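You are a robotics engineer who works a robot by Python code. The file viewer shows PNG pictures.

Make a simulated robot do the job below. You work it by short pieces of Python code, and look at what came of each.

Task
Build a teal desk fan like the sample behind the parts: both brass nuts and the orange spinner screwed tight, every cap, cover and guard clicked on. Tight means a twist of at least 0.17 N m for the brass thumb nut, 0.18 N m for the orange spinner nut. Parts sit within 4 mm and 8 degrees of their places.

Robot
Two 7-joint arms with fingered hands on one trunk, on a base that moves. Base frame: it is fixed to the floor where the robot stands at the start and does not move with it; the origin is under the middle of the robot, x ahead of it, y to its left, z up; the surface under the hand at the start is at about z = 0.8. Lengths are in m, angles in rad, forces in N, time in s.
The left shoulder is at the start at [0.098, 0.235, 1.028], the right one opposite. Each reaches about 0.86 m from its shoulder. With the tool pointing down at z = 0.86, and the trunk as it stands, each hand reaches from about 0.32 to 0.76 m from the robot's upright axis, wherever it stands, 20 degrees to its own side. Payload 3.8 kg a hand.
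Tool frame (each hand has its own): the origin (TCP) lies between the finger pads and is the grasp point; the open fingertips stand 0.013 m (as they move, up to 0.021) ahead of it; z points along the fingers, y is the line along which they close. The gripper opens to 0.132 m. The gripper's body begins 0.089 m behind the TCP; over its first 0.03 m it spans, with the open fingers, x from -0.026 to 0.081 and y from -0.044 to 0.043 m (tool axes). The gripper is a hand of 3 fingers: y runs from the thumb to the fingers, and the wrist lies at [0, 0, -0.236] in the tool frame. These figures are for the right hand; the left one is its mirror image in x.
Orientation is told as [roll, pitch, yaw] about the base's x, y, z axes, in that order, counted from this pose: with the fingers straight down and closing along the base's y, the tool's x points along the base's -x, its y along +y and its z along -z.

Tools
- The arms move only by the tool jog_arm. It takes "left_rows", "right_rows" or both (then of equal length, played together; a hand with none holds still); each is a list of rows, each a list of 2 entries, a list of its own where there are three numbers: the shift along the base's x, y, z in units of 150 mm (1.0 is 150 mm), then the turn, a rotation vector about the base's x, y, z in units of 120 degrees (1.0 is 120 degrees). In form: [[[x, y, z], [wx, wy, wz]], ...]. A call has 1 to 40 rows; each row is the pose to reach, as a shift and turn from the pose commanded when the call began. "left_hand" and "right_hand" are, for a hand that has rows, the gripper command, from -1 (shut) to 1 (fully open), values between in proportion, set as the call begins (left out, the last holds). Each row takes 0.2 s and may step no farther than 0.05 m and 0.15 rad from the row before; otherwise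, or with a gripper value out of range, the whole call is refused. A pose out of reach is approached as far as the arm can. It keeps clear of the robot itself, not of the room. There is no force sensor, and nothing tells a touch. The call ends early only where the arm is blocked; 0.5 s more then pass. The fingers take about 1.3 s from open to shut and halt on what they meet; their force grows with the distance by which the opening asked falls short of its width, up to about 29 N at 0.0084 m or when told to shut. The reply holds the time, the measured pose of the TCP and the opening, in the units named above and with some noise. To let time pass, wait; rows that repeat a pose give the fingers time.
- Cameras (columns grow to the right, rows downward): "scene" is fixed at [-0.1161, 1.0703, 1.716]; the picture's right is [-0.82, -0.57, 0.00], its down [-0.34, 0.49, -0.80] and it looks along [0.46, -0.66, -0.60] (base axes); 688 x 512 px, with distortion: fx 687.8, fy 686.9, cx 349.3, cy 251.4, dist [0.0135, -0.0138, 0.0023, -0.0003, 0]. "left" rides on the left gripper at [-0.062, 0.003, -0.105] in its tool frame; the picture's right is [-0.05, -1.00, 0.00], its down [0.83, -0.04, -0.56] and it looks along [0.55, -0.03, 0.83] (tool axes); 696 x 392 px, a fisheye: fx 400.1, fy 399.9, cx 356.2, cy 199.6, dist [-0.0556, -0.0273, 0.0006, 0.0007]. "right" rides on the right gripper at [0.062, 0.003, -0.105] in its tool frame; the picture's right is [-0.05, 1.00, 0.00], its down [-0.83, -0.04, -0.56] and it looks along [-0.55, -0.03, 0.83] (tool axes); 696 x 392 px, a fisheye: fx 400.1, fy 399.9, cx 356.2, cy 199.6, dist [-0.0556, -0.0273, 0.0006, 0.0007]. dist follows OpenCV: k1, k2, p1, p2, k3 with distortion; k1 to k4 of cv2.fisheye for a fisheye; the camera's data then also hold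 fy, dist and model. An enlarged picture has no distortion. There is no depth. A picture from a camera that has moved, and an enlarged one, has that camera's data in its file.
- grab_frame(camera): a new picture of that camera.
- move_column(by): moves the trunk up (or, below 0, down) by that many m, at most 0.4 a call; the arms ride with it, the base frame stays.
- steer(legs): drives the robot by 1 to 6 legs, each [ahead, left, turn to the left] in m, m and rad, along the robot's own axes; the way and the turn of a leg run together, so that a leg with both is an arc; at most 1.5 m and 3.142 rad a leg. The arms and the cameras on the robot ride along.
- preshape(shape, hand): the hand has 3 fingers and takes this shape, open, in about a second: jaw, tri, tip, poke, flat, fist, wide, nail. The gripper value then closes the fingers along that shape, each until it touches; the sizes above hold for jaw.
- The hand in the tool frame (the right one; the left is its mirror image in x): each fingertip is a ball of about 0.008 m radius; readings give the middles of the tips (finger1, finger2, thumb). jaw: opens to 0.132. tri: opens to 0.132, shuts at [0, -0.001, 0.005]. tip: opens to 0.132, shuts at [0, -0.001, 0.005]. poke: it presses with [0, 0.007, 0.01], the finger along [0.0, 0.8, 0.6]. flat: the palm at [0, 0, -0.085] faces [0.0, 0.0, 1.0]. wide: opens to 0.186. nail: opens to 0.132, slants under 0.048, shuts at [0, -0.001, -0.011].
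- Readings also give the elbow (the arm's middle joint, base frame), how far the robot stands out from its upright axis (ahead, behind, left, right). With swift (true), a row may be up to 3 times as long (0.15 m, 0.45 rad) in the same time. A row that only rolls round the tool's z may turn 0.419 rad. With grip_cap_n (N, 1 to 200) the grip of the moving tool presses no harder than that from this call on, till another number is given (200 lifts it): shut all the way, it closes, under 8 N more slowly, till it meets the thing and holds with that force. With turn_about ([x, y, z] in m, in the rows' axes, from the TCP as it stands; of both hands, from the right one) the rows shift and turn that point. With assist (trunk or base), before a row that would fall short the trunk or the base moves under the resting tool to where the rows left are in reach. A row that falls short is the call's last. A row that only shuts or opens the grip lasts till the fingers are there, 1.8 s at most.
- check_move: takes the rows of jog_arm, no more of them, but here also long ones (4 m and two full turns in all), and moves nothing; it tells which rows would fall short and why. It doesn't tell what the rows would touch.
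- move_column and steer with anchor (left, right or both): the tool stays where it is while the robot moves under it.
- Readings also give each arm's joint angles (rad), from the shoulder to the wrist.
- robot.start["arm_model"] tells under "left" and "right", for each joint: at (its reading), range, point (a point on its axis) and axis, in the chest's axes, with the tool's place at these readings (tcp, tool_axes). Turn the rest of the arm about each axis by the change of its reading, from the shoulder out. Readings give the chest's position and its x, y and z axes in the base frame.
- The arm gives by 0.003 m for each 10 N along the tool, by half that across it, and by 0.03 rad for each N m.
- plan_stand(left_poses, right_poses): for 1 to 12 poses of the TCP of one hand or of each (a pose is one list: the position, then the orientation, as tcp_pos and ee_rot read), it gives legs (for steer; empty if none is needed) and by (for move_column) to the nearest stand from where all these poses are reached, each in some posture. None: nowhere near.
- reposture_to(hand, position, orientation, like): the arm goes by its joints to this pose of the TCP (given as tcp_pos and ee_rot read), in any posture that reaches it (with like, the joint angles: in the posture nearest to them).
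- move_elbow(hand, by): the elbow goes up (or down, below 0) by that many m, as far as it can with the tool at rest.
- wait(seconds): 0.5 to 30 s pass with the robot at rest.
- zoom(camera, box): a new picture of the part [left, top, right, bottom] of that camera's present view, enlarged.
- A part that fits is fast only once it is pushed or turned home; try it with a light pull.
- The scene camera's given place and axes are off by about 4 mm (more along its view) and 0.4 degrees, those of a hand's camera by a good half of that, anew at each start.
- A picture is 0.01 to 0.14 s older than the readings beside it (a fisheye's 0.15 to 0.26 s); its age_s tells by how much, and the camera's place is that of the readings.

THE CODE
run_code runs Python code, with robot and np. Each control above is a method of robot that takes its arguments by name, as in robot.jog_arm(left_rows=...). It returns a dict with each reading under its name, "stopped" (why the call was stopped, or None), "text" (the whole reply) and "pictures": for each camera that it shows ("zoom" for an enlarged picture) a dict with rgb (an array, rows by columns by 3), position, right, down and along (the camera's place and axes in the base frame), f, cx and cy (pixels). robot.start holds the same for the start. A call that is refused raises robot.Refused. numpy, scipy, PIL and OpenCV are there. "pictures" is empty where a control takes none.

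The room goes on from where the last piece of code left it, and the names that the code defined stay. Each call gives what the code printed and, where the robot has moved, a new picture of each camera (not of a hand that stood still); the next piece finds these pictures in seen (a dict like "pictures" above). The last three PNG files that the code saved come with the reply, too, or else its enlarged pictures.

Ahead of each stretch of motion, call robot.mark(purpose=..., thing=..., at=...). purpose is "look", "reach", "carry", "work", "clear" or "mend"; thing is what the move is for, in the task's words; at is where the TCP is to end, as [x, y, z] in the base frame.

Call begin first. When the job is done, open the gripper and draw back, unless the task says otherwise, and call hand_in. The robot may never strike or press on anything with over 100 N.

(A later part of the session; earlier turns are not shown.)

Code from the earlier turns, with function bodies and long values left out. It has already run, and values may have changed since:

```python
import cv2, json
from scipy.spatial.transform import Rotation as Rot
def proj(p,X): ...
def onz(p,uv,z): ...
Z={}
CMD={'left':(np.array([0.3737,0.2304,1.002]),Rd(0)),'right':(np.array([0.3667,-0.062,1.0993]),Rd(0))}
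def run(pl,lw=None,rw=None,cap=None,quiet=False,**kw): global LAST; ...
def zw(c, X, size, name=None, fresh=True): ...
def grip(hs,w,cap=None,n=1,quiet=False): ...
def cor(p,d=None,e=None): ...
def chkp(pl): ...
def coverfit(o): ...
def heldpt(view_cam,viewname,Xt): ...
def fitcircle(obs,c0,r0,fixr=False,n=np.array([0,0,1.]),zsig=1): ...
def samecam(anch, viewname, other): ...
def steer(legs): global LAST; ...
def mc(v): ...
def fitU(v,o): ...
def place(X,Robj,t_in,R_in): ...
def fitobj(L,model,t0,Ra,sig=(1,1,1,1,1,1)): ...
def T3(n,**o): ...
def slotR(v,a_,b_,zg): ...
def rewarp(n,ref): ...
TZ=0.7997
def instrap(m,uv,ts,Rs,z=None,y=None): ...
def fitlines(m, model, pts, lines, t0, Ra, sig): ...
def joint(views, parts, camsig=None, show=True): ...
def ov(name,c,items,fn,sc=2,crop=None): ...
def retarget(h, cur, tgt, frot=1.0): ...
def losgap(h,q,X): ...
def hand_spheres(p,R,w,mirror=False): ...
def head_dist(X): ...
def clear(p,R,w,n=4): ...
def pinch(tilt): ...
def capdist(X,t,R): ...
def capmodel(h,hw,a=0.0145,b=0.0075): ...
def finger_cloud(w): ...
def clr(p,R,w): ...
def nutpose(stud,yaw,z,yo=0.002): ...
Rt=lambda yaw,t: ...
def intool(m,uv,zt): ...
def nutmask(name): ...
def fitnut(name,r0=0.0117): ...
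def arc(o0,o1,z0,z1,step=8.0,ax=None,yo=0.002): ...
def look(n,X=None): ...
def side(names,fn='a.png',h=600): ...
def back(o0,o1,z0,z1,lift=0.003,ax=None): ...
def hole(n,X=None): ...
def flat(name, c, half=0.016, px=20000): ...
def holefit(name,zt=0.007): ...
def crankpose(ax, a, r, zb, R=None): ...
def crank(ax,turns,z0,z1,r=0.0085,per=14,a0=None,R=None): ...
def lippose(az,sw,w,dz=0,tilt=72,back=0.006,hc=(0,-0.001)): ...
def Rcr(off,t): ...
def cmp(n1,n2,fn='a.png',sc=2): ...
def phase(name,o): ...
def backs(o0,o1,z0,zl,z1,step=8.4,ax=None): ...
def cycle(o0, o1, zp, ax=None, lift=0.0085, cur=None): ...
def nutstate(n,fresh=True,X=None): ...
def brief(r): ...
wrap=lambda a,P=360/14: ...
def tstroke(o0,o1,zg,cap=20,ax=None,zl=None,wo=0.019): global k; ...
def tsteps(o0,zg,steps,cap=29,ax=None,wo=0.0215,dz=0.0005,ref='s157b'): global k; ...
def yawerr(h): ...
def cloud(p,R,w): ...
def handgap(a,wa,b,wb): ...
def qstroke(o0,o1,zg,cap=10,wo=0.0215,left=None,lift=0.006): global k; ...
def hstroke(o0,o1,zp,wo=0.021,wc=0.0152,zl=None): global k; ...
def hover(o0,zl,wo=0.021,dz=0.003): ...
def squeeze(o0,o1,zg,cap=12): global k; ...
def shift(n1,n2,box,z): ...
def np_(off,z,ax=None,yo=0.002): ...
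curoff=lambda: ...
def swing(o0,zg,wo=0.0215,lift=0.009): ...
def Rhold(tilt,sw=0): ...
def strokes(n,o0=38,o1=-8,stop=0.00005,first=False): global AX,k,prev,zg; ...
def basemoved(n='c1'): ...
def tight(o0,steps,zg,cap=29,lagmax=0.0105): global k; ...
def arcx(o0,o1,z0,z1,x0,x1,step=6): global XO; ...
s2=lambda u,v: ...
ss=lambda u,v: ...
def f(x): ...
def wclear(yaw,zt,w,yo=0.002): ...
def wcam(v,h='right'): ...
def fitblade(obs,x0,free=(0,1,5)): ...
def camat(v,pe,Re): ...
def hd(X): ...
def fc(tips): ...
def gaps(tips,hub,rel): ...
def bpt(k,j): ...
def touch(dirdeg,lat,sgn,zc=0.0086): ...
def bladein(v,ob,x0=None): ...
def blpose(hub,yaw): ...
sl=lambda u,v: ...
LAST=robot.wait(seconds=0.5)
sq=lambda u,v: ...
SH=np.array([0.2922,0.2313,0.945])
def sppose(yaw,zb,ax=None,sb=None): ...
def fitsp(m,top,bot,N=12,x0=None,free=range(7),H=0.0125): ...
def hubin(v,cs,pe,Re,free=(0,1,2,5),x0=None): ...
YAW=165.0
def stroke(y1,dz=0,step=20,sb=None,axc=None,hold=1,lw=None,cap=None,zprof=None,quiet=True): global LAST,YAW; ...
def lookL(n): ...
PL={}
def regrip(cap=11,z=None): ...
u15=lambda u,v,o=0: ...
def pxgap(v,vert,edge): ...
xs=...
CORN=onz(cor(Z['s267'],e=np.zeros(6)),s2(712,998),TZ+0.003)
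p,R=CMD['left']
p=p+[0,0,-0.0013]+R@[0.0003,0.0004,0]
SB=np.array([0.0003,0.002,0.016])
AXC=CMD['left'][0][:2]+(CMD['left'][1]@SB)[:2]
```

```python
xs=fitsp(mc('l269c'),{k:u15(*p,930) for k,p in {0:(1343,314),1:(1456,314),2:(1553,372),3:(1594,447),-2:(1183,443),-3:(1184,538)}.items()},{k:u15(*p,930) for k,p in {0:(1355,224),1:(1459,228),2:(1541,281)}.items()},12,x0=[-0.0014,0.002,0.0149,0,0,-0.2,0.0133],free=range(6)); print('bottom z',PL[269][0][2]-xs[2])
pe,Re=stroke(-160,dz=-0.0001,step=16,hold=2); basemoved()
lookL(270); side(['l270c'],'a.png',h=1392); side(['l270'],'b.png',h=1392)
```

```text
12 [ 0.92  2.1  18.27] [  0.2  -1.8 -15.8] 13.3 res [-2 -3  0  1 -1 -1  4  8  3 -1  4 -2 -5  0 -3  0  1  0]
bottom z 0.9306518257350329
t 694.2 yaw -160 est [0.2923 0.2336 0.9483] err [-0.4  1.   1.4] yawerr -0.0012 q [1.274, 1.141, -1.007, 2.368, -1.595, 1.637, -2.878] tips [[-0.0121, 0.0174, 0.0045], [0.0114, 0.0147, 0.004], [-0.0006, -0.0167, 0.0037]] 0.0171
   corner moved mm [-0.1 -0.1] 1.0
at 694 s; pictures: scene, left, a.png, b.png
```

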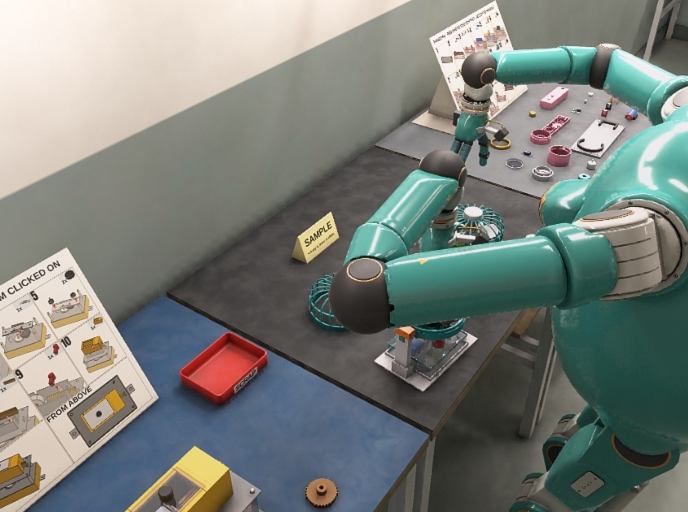

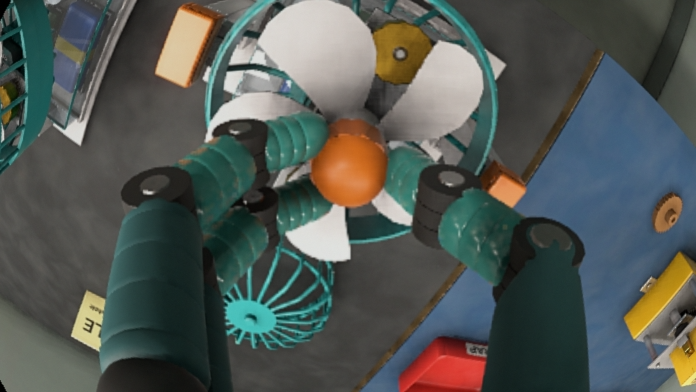

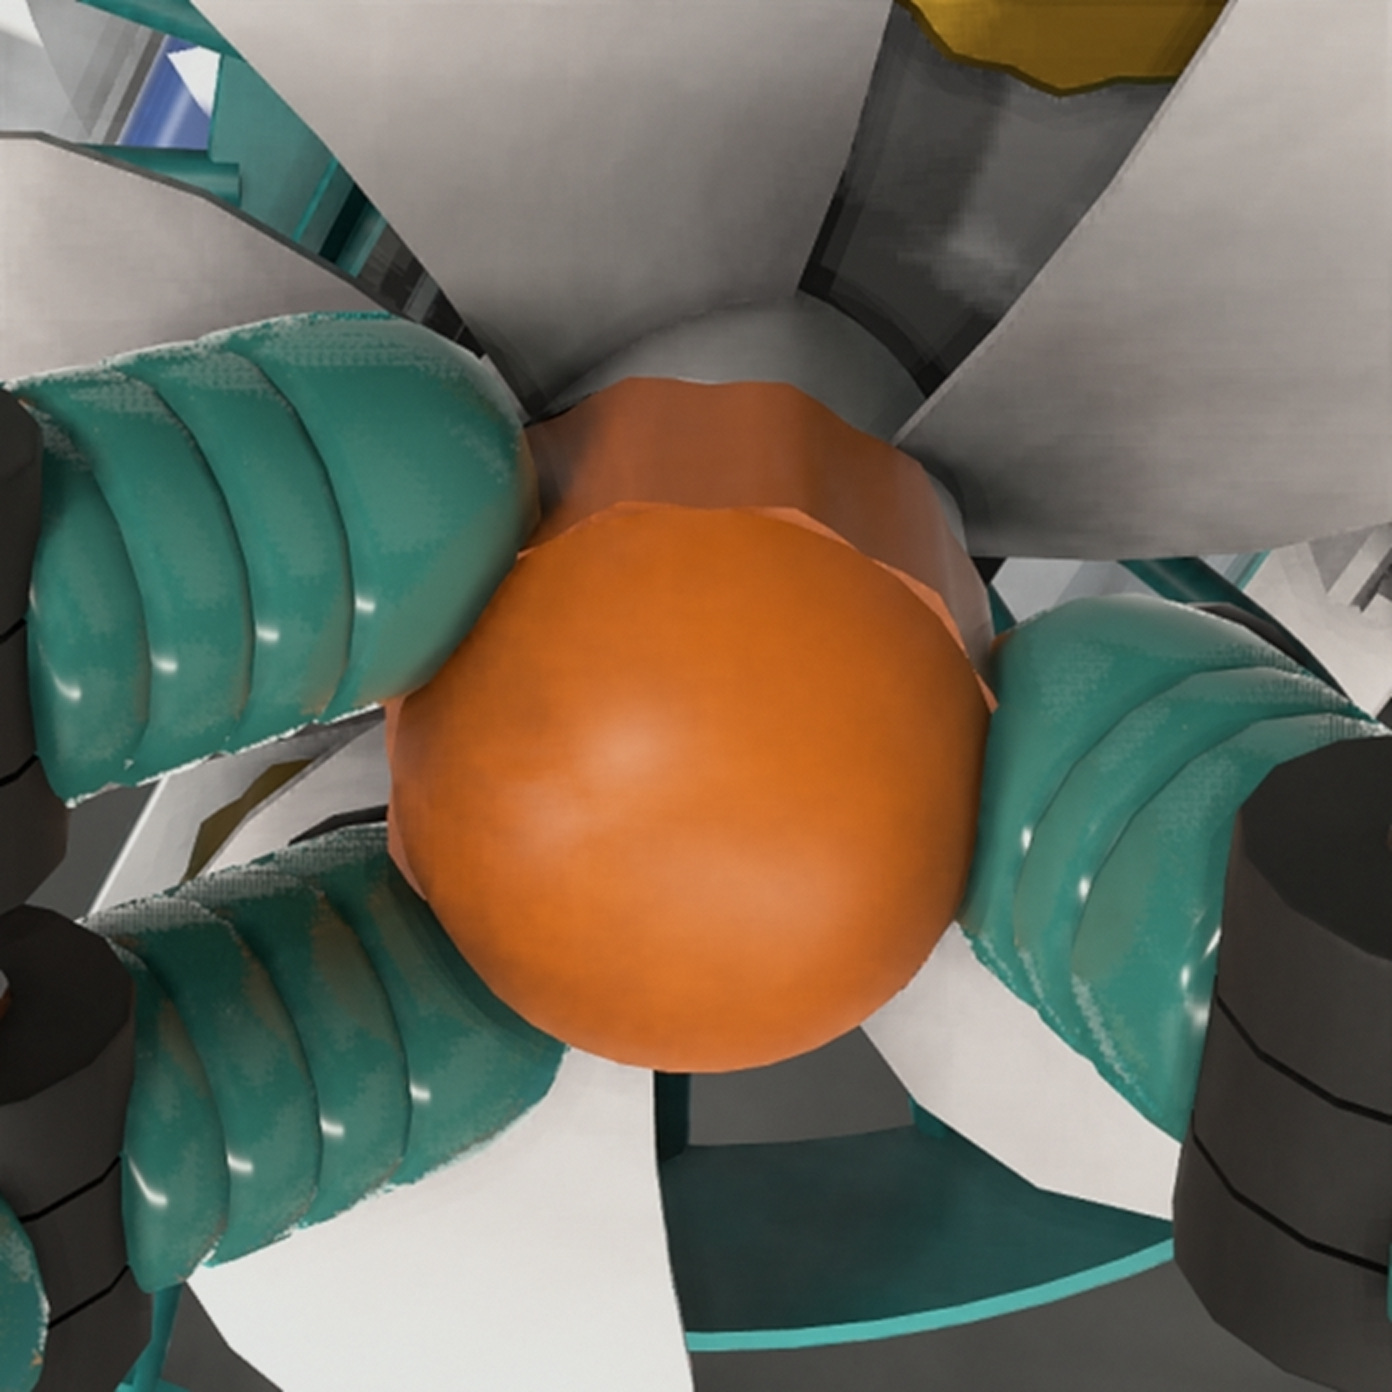

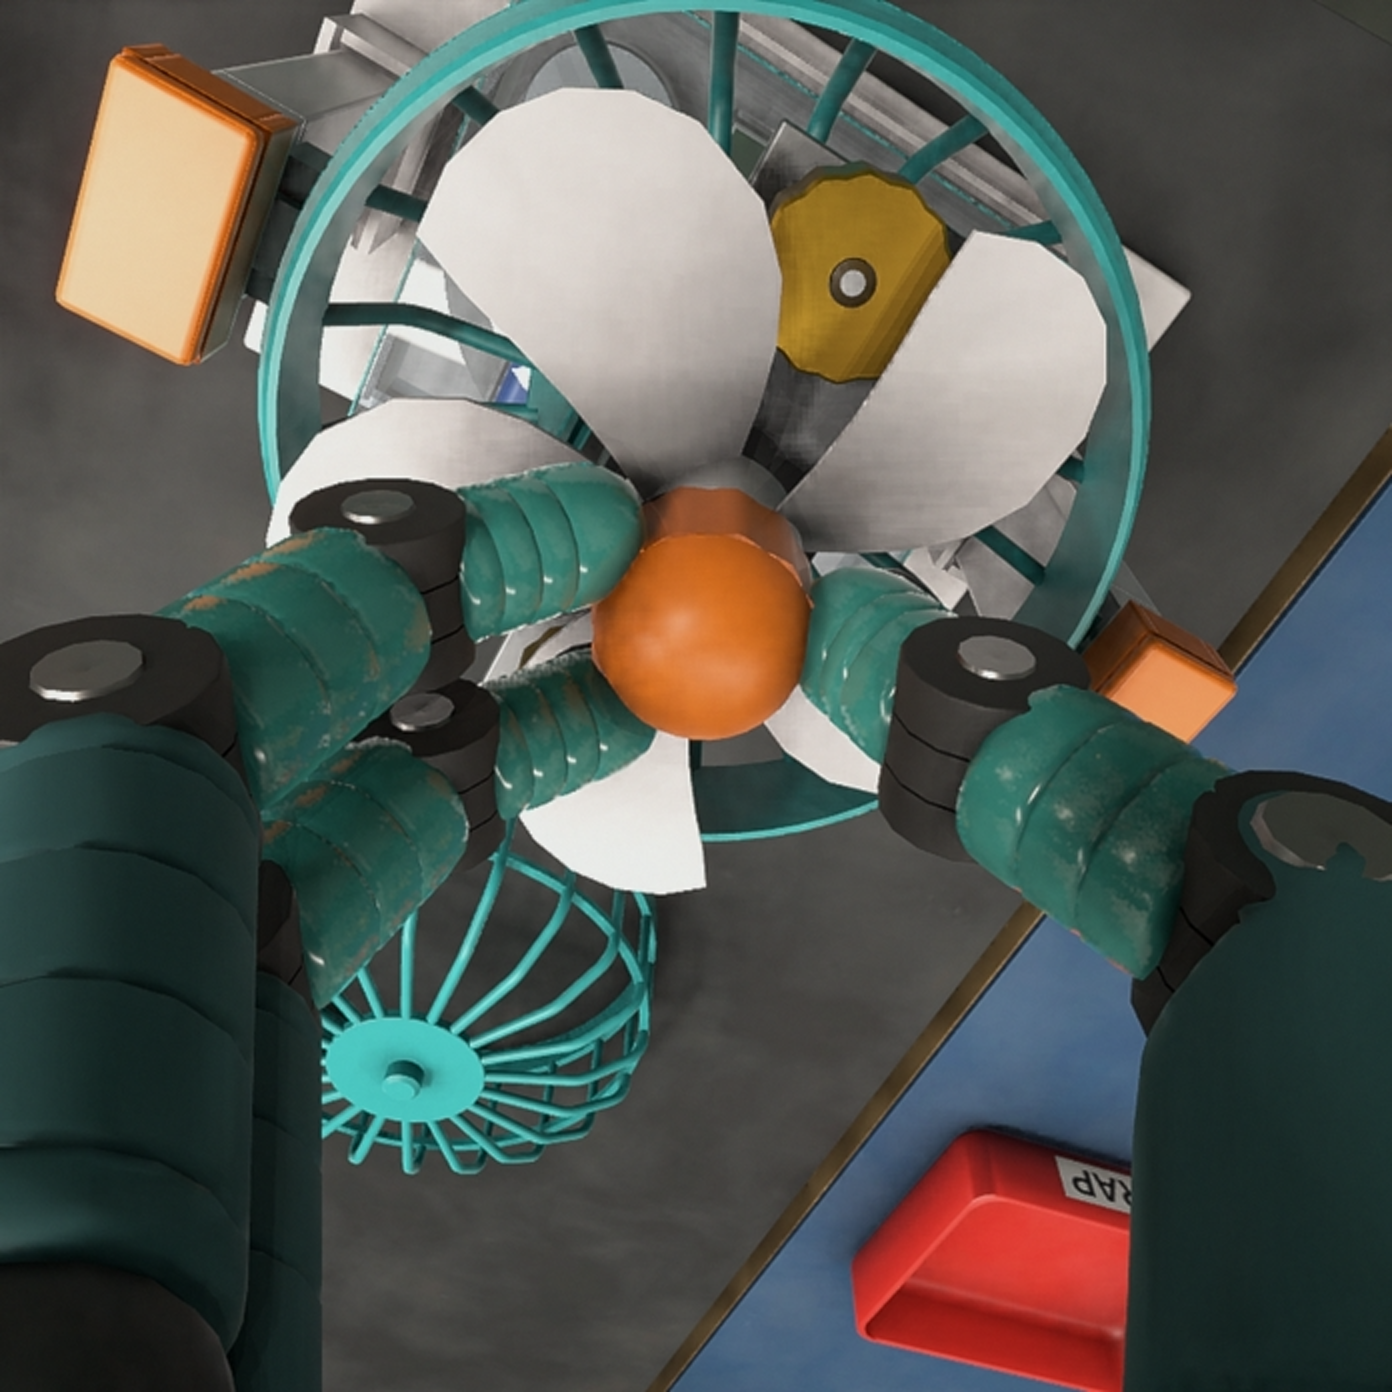

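```python
X=hubin('l270',{2:(416,235),1:(973,231),4:(706,886)},*PL[270],x0=[0.292,0.231,0.919,0,0,np.radians(95)])
xs=fitsp(mc('l270c'),{0:(620,502),1:(797,509),2:(936,593),3:(997,700),-2:(387,700),-3:(388,845)},{0:(628,378),1:(783,383),2:(918,461)},12,x0=[-0.0014,0.002,0.0149,0,0,-0.2,0.0133],free=range(6)); print('bottom z',PL[270][0][2]-xs[2])
q7=LAST['left_joint angles'][6]
r=grip(['left'],0.031,cap=40,quiet=True); brief(r); print(r['left_fingertips'],'spring back',r['left_joint angles'][6]-q7)
SB=np.array([0.0005,0.002,0.0160]); AXC=np.array([0.2937,0.2310])
pe,Re=stroke(165,step=23,hold=2,zprof=lambda s:0.0016*min(1,s*20)); lookL(271); side(['l271c'],'a.png',h=1392); side(['l271'],'b.png',h=1392)
```

```text
[0.2934 0.2311 0.9189] [ 0.   0.  95.5] res [-1.1  0.5  1.1  0.5  0.  -1.4]
  hub top in tool [ 0.2  2.7 15.4]
12 [ 0.83  2.4  17.78] [ -1.3  -0.7 -15.7] 13.3 res [ 0 -1 -2 -2 -1 -3  3  9  2  0  3 -2 -2 -1  0 -1 -2 -1]
bottom z 0.9305044925671336
t 695.4 None errR [-2.7  0.8 -1.2] errL [-0.5 -0.   0.5] w 0.1152 0.0318
[[-0.012, 0.0247, 0.0051], [0.0119, 0.0224, 0.0053], [-0.0002, -0.0253, 0.0038]] spring back 0.002000000000000224
t 699.4 yaw 165 est [0.2923 0.2346 0.9496] err [-1.5  1.5  1.1] yawerr -0.0053 q [1.244, 1.131, -0.96, 2.374, -1.599, 1.67, 2.791] tips [[-0.012, 0.0247, 0.0051], [0.0125, 0.0243, 0.005], [-0.0002, -0.0253, 0.0038]] 0.0321
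at 699 s; pictures: scene, left, a.png, b.png
```

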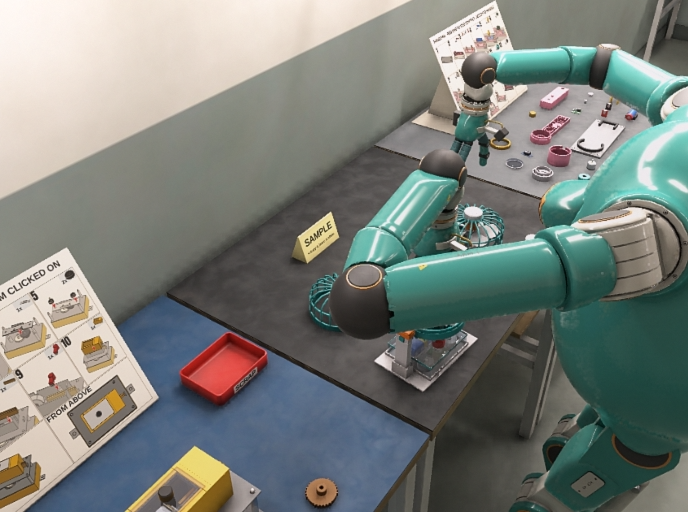

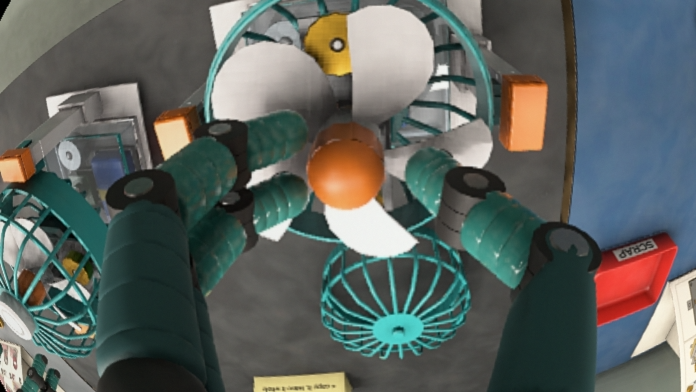

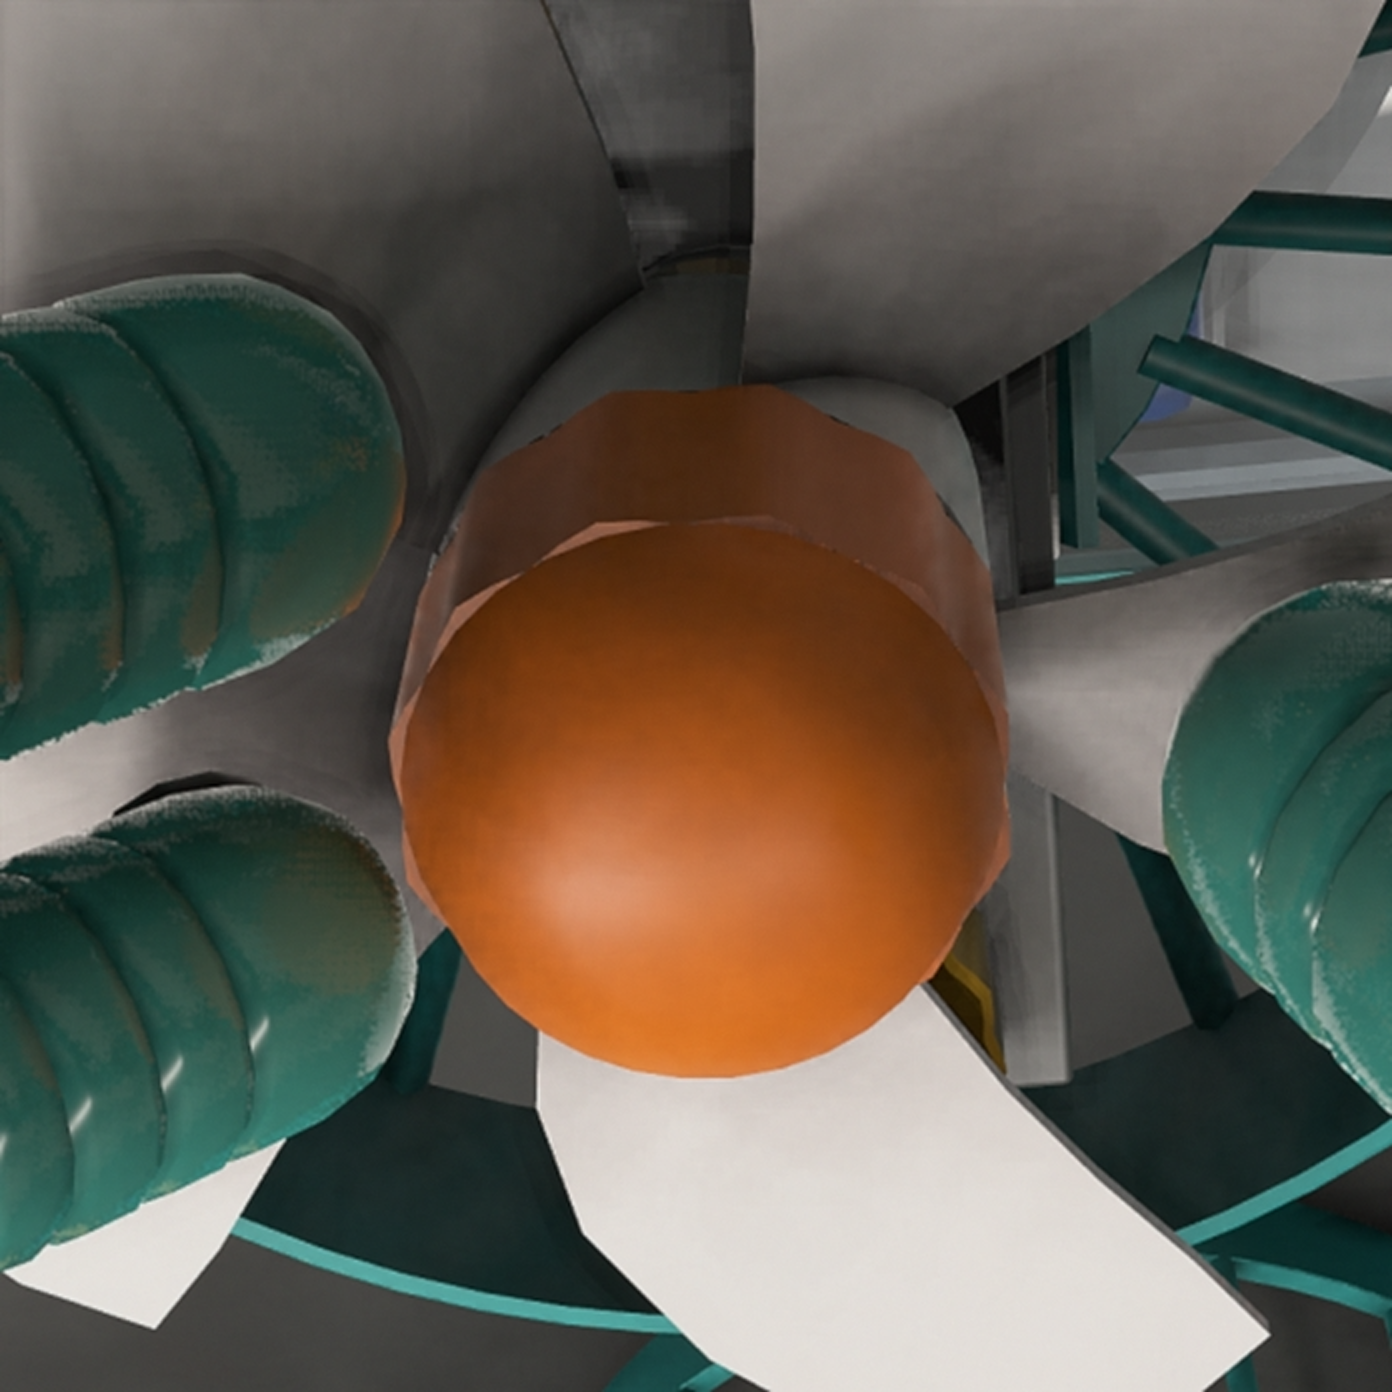

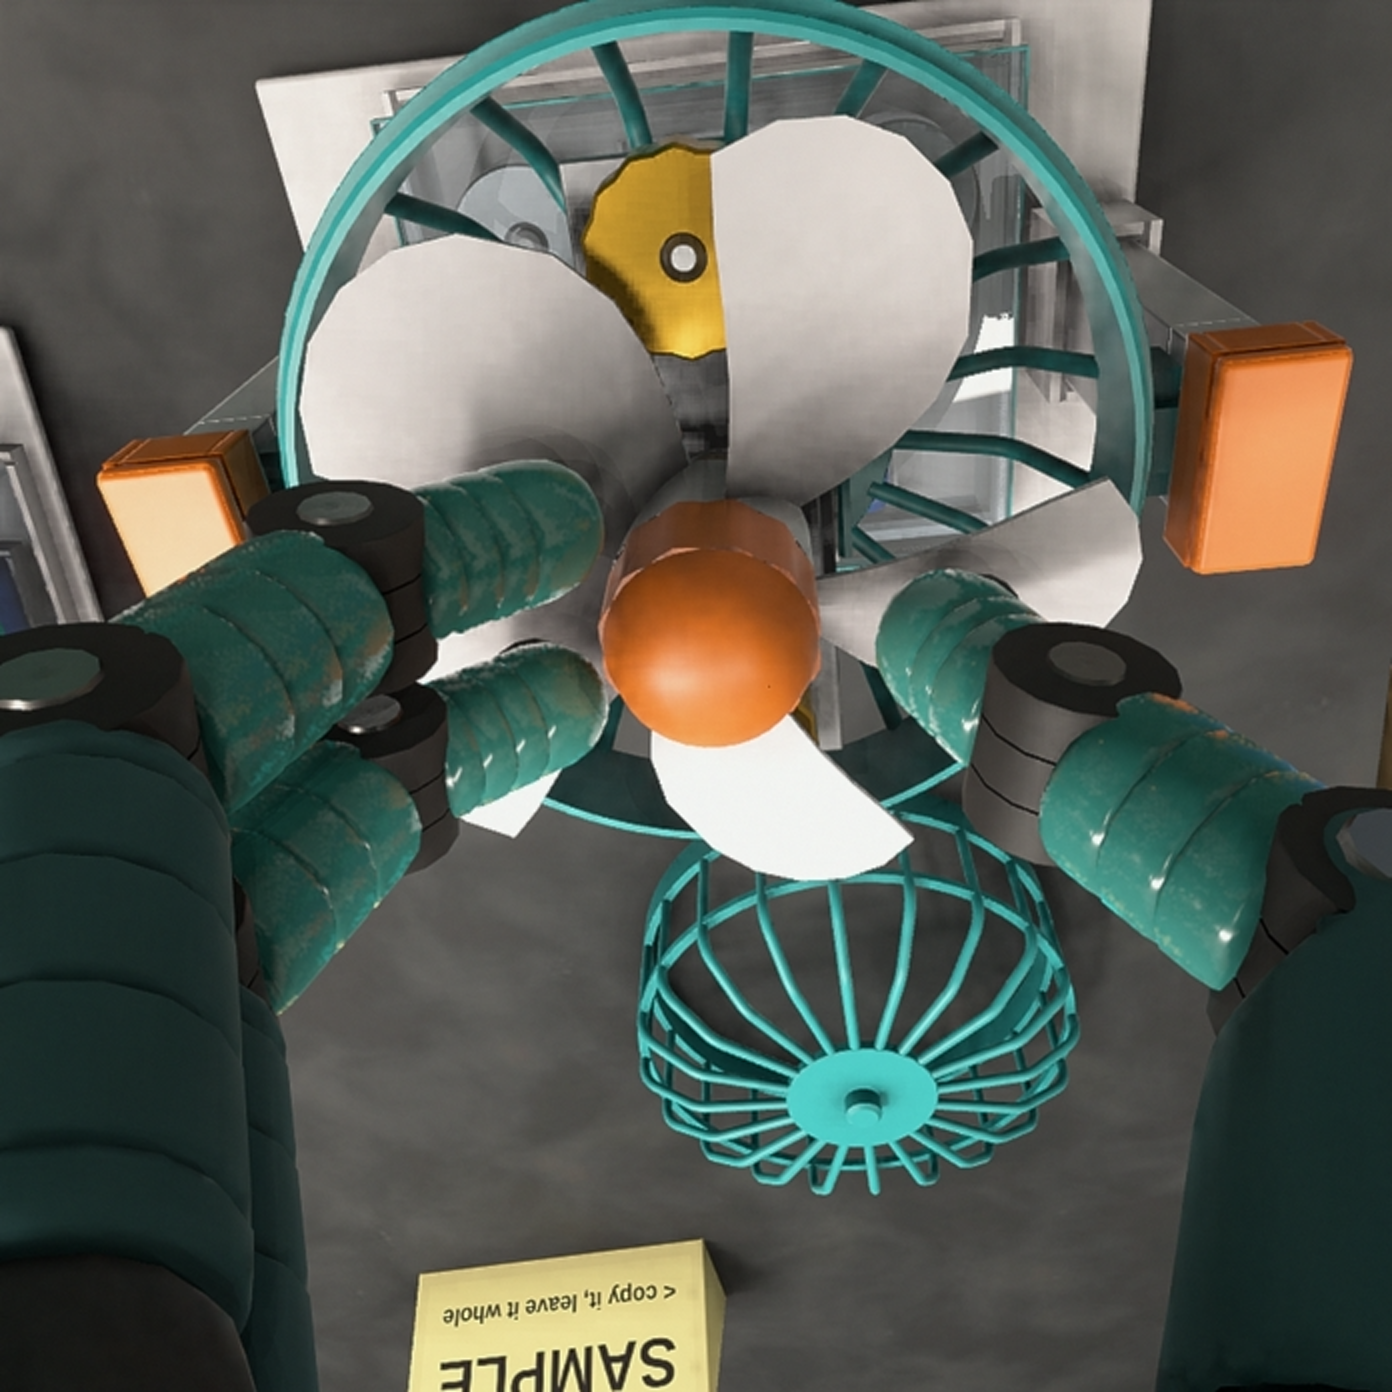

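```python
xs=fitsp(mc('l271c'),{0:(597,522),1:(772,516),-1:(456,607),-2:(388,738),-3:(407,881),3:(1006,716),4:(1009,853)},{0:(615,394),1:(768,385),-1:(484,469),2:(907,451)},12,x0=[-0.0014,0.002,0.0149,0,0,-0.3,0.0133],free=range(6)); print('bottom z',PL[271][0][2]-xs[2])
p,R=CMD['left']; p=p+[0,0,-0.0004]+R@[xs[0]-0.0008,(xs[1]-0.002)*0.7,0]; run({'left':[(p,R)]},quiet=True)
regrip(cap=29)
SB=np.array([0.0003,0.002,0.016]); AXC=CMD['left'][0][:2]+(CMD['left'][1]@SB)[:2]; print(AXC)
def spphase(v,c=(0.0005,0.0022),zb=0.0172):
    # phase of the 12 flutes (deg, mod 30) from the orange outline at the near bottom edge
    m=mc(v); im=Z[v]['rgb'].astype(float); o=((im[...,0]-im[...,2])/(im.sum(2)+1)).astype(np.float32)
    an=np.arange(-22,52,1.0); rs=np.arange(0.0105,0.0165,0.00005); E=[]
    for a in np.radians(an):
        P=np.c_[c[0]+rs*np.cos(np.pi+a),c[1]+rs*np.sin(np.pi+a),np.full(len(rs),zb)]; uv=proj(m,P).astype(np.float32)
        g=cv2.remap(o,uv[None,:,0],uv[None,:,1],cv2.INTER_LINEAR)[0]; E.append(rs[0]+0.00005*np.clip((g-0.05)/0.08,0,1).sum())
    a=np.radians(an); A=np.c_[np.ones(len(a)),np.cos(a),np.sin(a),np.cos(12*a),np.sin(12*a)]; k=np.linalg.lstsq(A,np.array(E),rcond=None)[0]
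    return round(np.degrees(np.arctan2(k[4],k[3]))/12%30,1),round(np.hypot(k[3],k[4])*1000,2)
print([spphase(v) for v in('l267c','l268a','l268c','l269c','l270c','l271c')])
zw('left',(*SH[:2],0.94),0.055,'l272a'); ph0=spphase('l272a'); tp0=np.array(LAST['left_fingertips']); print(ph0)
for i in range(7):
    pe,Re=stroke(YAW-44,dz=-0.0001,step=15,hold=1); mv=basemoved(); zw('left',(*SH[:2],0.94),0.055,'l272c'); ph=spphase('l272c'); print('   phase',ph)
    ye=Rot.from_matrix(Re@CMD['left'][1].T).as_rotvec()[2]; tp=np.array(LAST['left_fingertips'])
    if ye>0.002 or mv>1.5 or np.abs(tp-tp0)[:,:2].max()>0.0024 or abs((ph[0]-ph0[0]+15)%30-15)>4 or LAST['stopped']: break
lookL(272); side(['l272a','l272c'],'a.png',h=930)
```

```text
12 [ 1.92  3.41 16.81] [ -0.2  -1.4 -20.7] 13.3 res [ 0  1 -1  0  0  0  0  0  0 -2  1 -1  0  0 -2 -1  1  0 -2  1  2  1]
bottom z 0.9327890966538269
grip [[-0.0122, 0.0178, 0.0043], [0.0125, 0.0171, 0.0048], [-0.0002, -0.0148, 0.0037]] 0.0189 [0.2921 0.2328 0.9484]
[0.2943 0.2298]
[(np.float64(13.0), np.float64(0.2)), (np.float64(14.1), np.float64(0.2)), (np.float64(12.6), np.float64(0.21)), (np.float64(14.4), np.float64(0.26)), (np.float64(14.2), np.float64(0.29)), (np.float64(5.0), np.float64(0.22))]
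(np.float64(8.6), np.float64(0.25))
t 702.7 yaw 121 est [0.2938 0.2324 0.9488] err [-2.1  1.3  0.8] yawerr -0.0049 q [1.246, 1.121, -0.962, 2.361, -1.6, 1.672, 2.021] tips [[-0.0122, 0.0178, 0.0043], [0.0125, 0.0171, 0.0048], [-0.0002, -0.0148, 0.0037]] 0.0186
   corner moved mm [-0.1 -0.1] 1.0
   phase (np.float64(8.1), np.float64(0.19))
t 704.1 yaw 77 est [0.2955 0.2306 0.9487] err [-0.8  1.   0.8] yawerr -0.0031 q [1.26, 1.119, -0.979, 2.349, -1.595, 1.663, 1.25] tips [[-0.0122, 0.0178, 0.0043], [0.0125, 0.0171, 0.0048], [-0.0002, -0.0148, 0.0037]] 0.0186
   corner moved mm [-0.1 -0.1] 1.0
   phase (np.float64(8.8), np.float64(0.19))
t 706.1 yaw 33 est [0.2944 0.2285 0.9494] err [-1.3  0.2  1.6] yawerr -0.0053 q [1.264, 1.11, -0.981, 2.354, -1.6, 1.67, 0.494] tips [[-0.0118, 0.0159, 0.0041], [0.0125, 0.0171, 0.0048], [-0.0002, -0.0148, 0.0037]] 0.0186
   corner moved mm [-0.1 -0.1] 1.0
   phase (np.float64(8.7), np.float64(0.22))
t 707.5 yaw -11 est [0.2924 0.2281 0.9504] err [-1.9  0.3  2.7] yawerr -0.0045 q [1.278, 1.117, -0.993, 2.363, -1.593, 1.658, -0.265] tips [[-0.0121, 0.0168, 0.0042], [0.0125, 0.0171, 0.0048], [-0.0005, -0.016, 0.0033]] 0.0186
   corner moved mm [-0.1 -0.1] 1.0
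   phase (np.float64(7.0), np.float64(0.22))
t 708.8 yaw -55 est [0.2918 0.2294 0.9492] err [-1.1  1.   1.6] yawerr 0.0065 q [1.281, 1.133, -1.005, 2.37, -1.592, 1.637, -1.028] tips [[-0.0121, 0.0182, 0.0043], [0.0121, 0.0152, 0.0036], [-0.0005, -0.016, 0.0033]] 0.0185
   corner moved mm [-0.3 -0.1] 1.0
   phase (np.float64(23.1), np.float64(0.26))
at 709 s; pictures: scene, left, a.png
```

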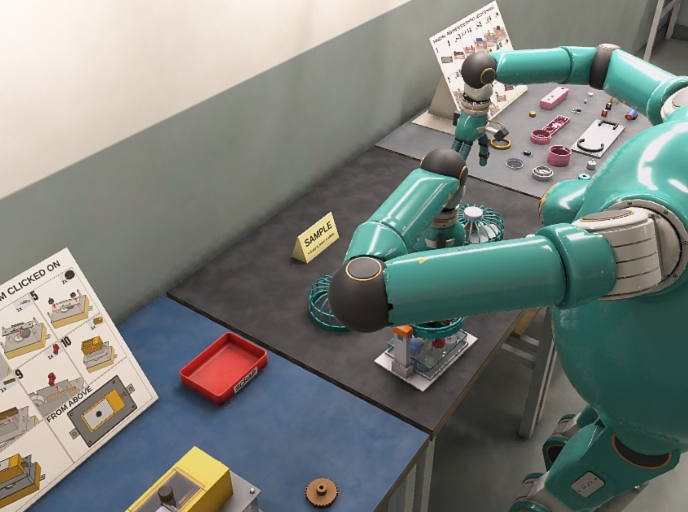

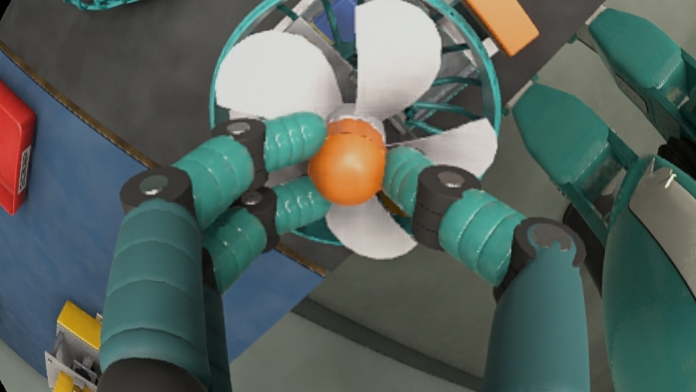

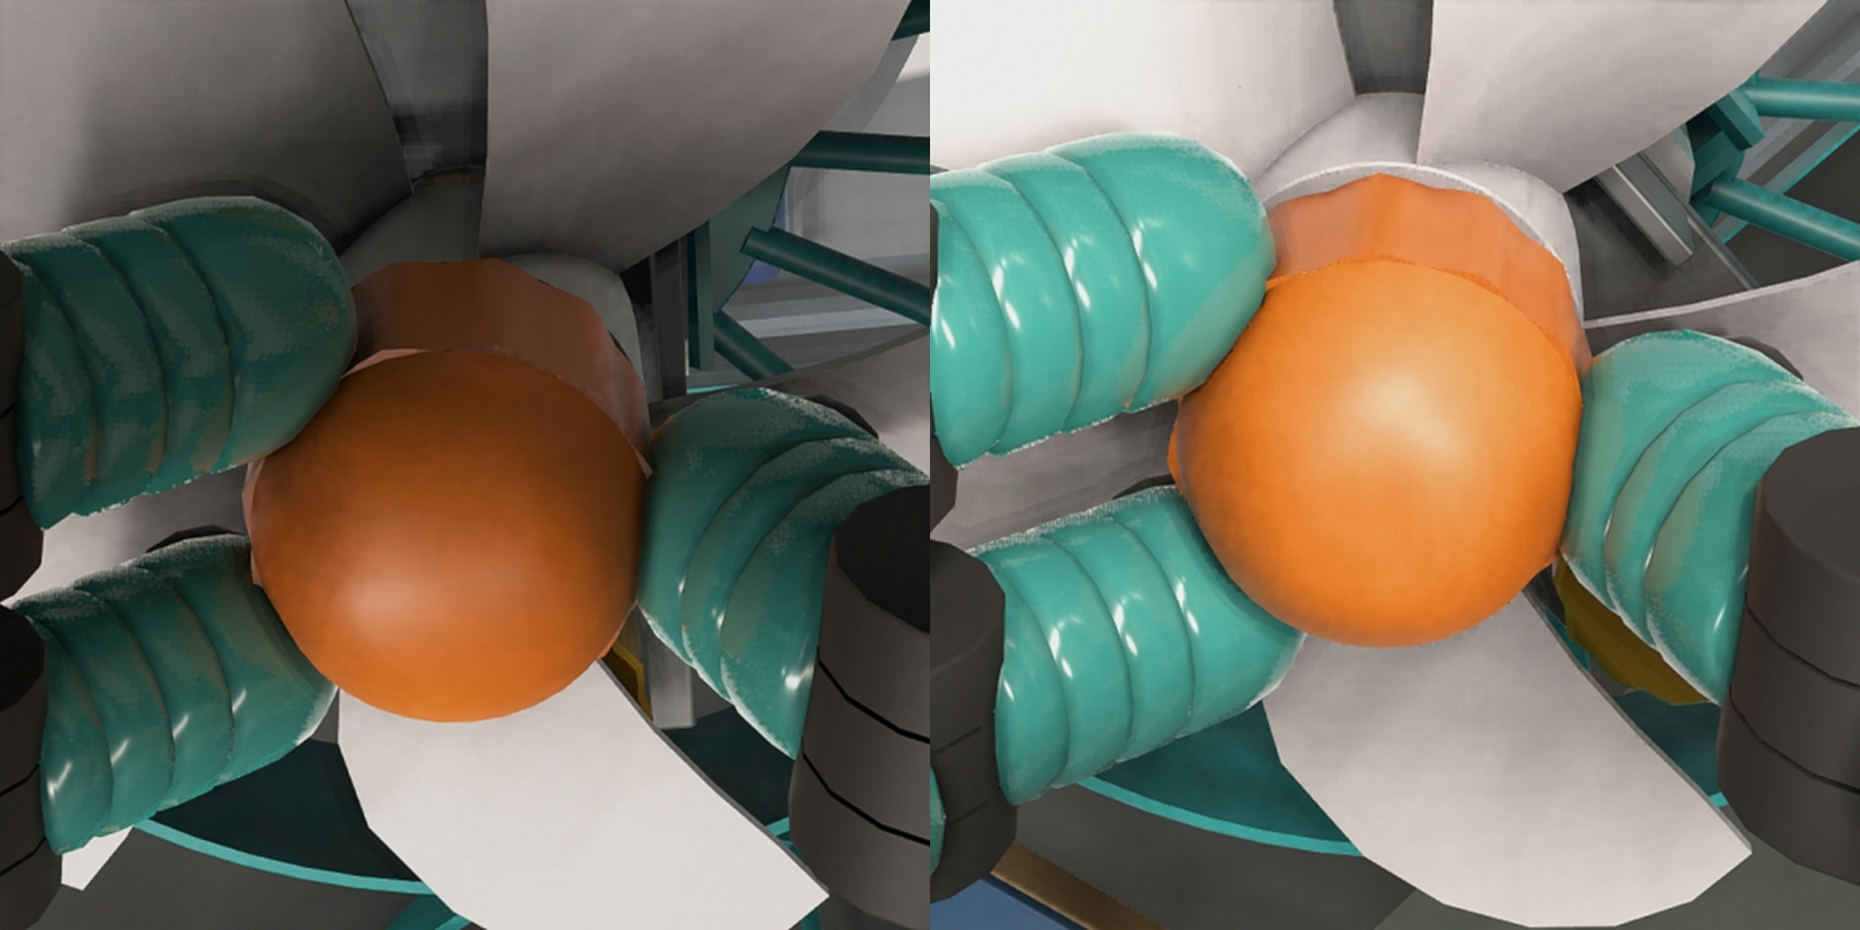

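```python
def wphase(v):
    ph=spphase(v); return ph
q7a=LAST['left_joint angles'][6]
pe,Re=stroke(YAW-8,step=4,hold=2); mv=basemoved(); zw('left',(*SH[:2],0.94),0.055,'l273c'); print(spphase('l272c'),spphase('l273c'), 'dq7',LAST['left_joint angles'][6]-q7a, np.radians(-8))
side(['l272c','l273c'],'a.png',h=930)
```

```text
t 710.1 yaw -63 est [0.2918 0.2287 0.9496] err [-0.9  0.1  2. ] yawerr 0.009 q [1.285, 1.127, -1.007, 2.368, -1.593, 1.642, -1.159] tips [[-0.0113, 0.0169, 0.0047], [0.0121, 0.0152, 0.0036], [-0.0005, -0.016, 0.0033]] 0.0181
   corner moved mm [-0.4 -0.1] 1.0
(np.float64(23.1), np.float64(0.27)) (np.float64(22.3), np.float64(0.26)) dq7 -0.131 -0.13962634015954636
at 710 s; pictures: scene, left, a.png
```

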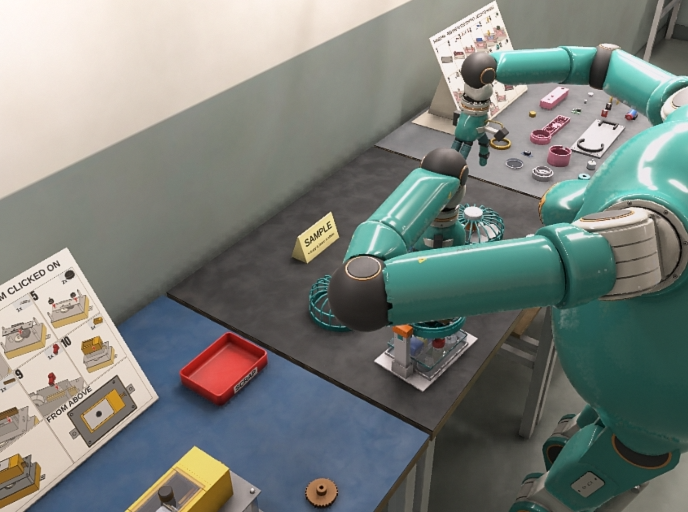

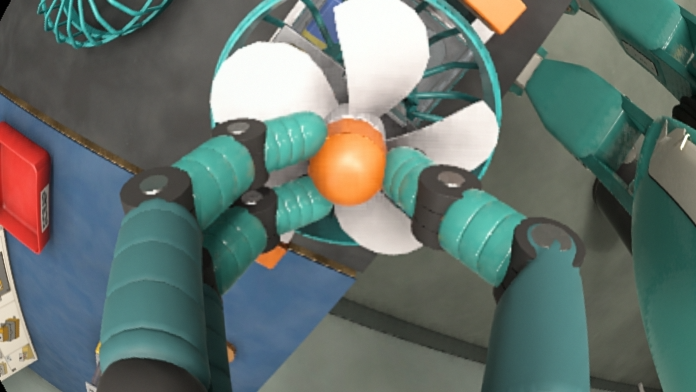

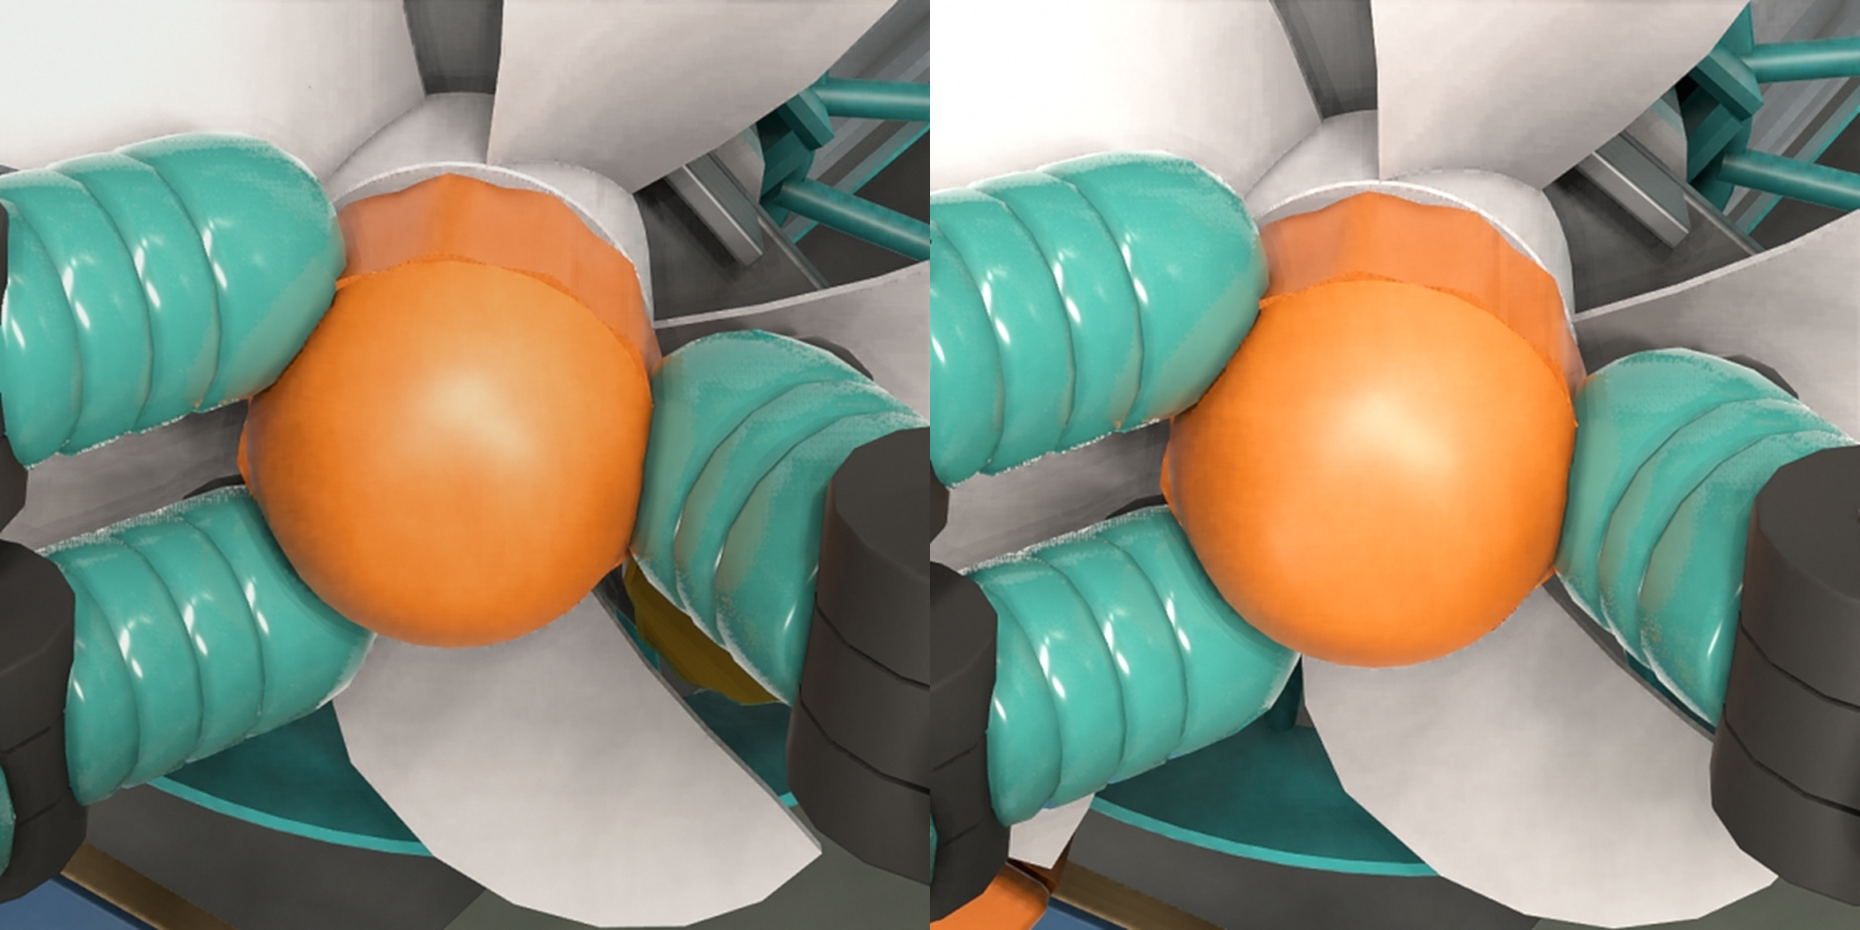

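```python
qa=np.array(LAST['left_joint angles']); ya=[yawerr('left') for i in range(3)]
robot.mark(purpose='clear',thing='orange spinner nut',at=[0.292,0.229,1.0])
r=grip(['left'],0.033,cap=40,n=2,quiet=True); brief(r); print(r['left_fingertips'],'dq',np.round(np.array(r['left_joint angles'])-qa,3),np.round(ya,4),np.round([yawerr('left') for i in range(3)],4))
lookL(274); print(spphase('l274c')); basemoved(); side(['l273c','l274c'],'a.png',h=930); side(['l274'],'b.png',h=1392)
```

```text
t 712.2 None errR [-2.7  0.8 -1.4] errL [-0.7 -0.3  1.4] w 0.1152 0.0338
[[-0.0117, 0.0242, 0.0046], [0.0118, 0.0255, 0.0051], [0.0, -0.025, 0.0039]] dq [-0.002  0.     0.     0.002 -0.004  0.    -0.012] [0.009 0.009 0.009] [-0.0039 -0.0039 -0.0039]
(np.float64(26.0), np.float64(0.25))
   corner moved mm [-0.4 -0.1] 1.0
at 712 s; pictures: scene, left, a.png, b.png
```

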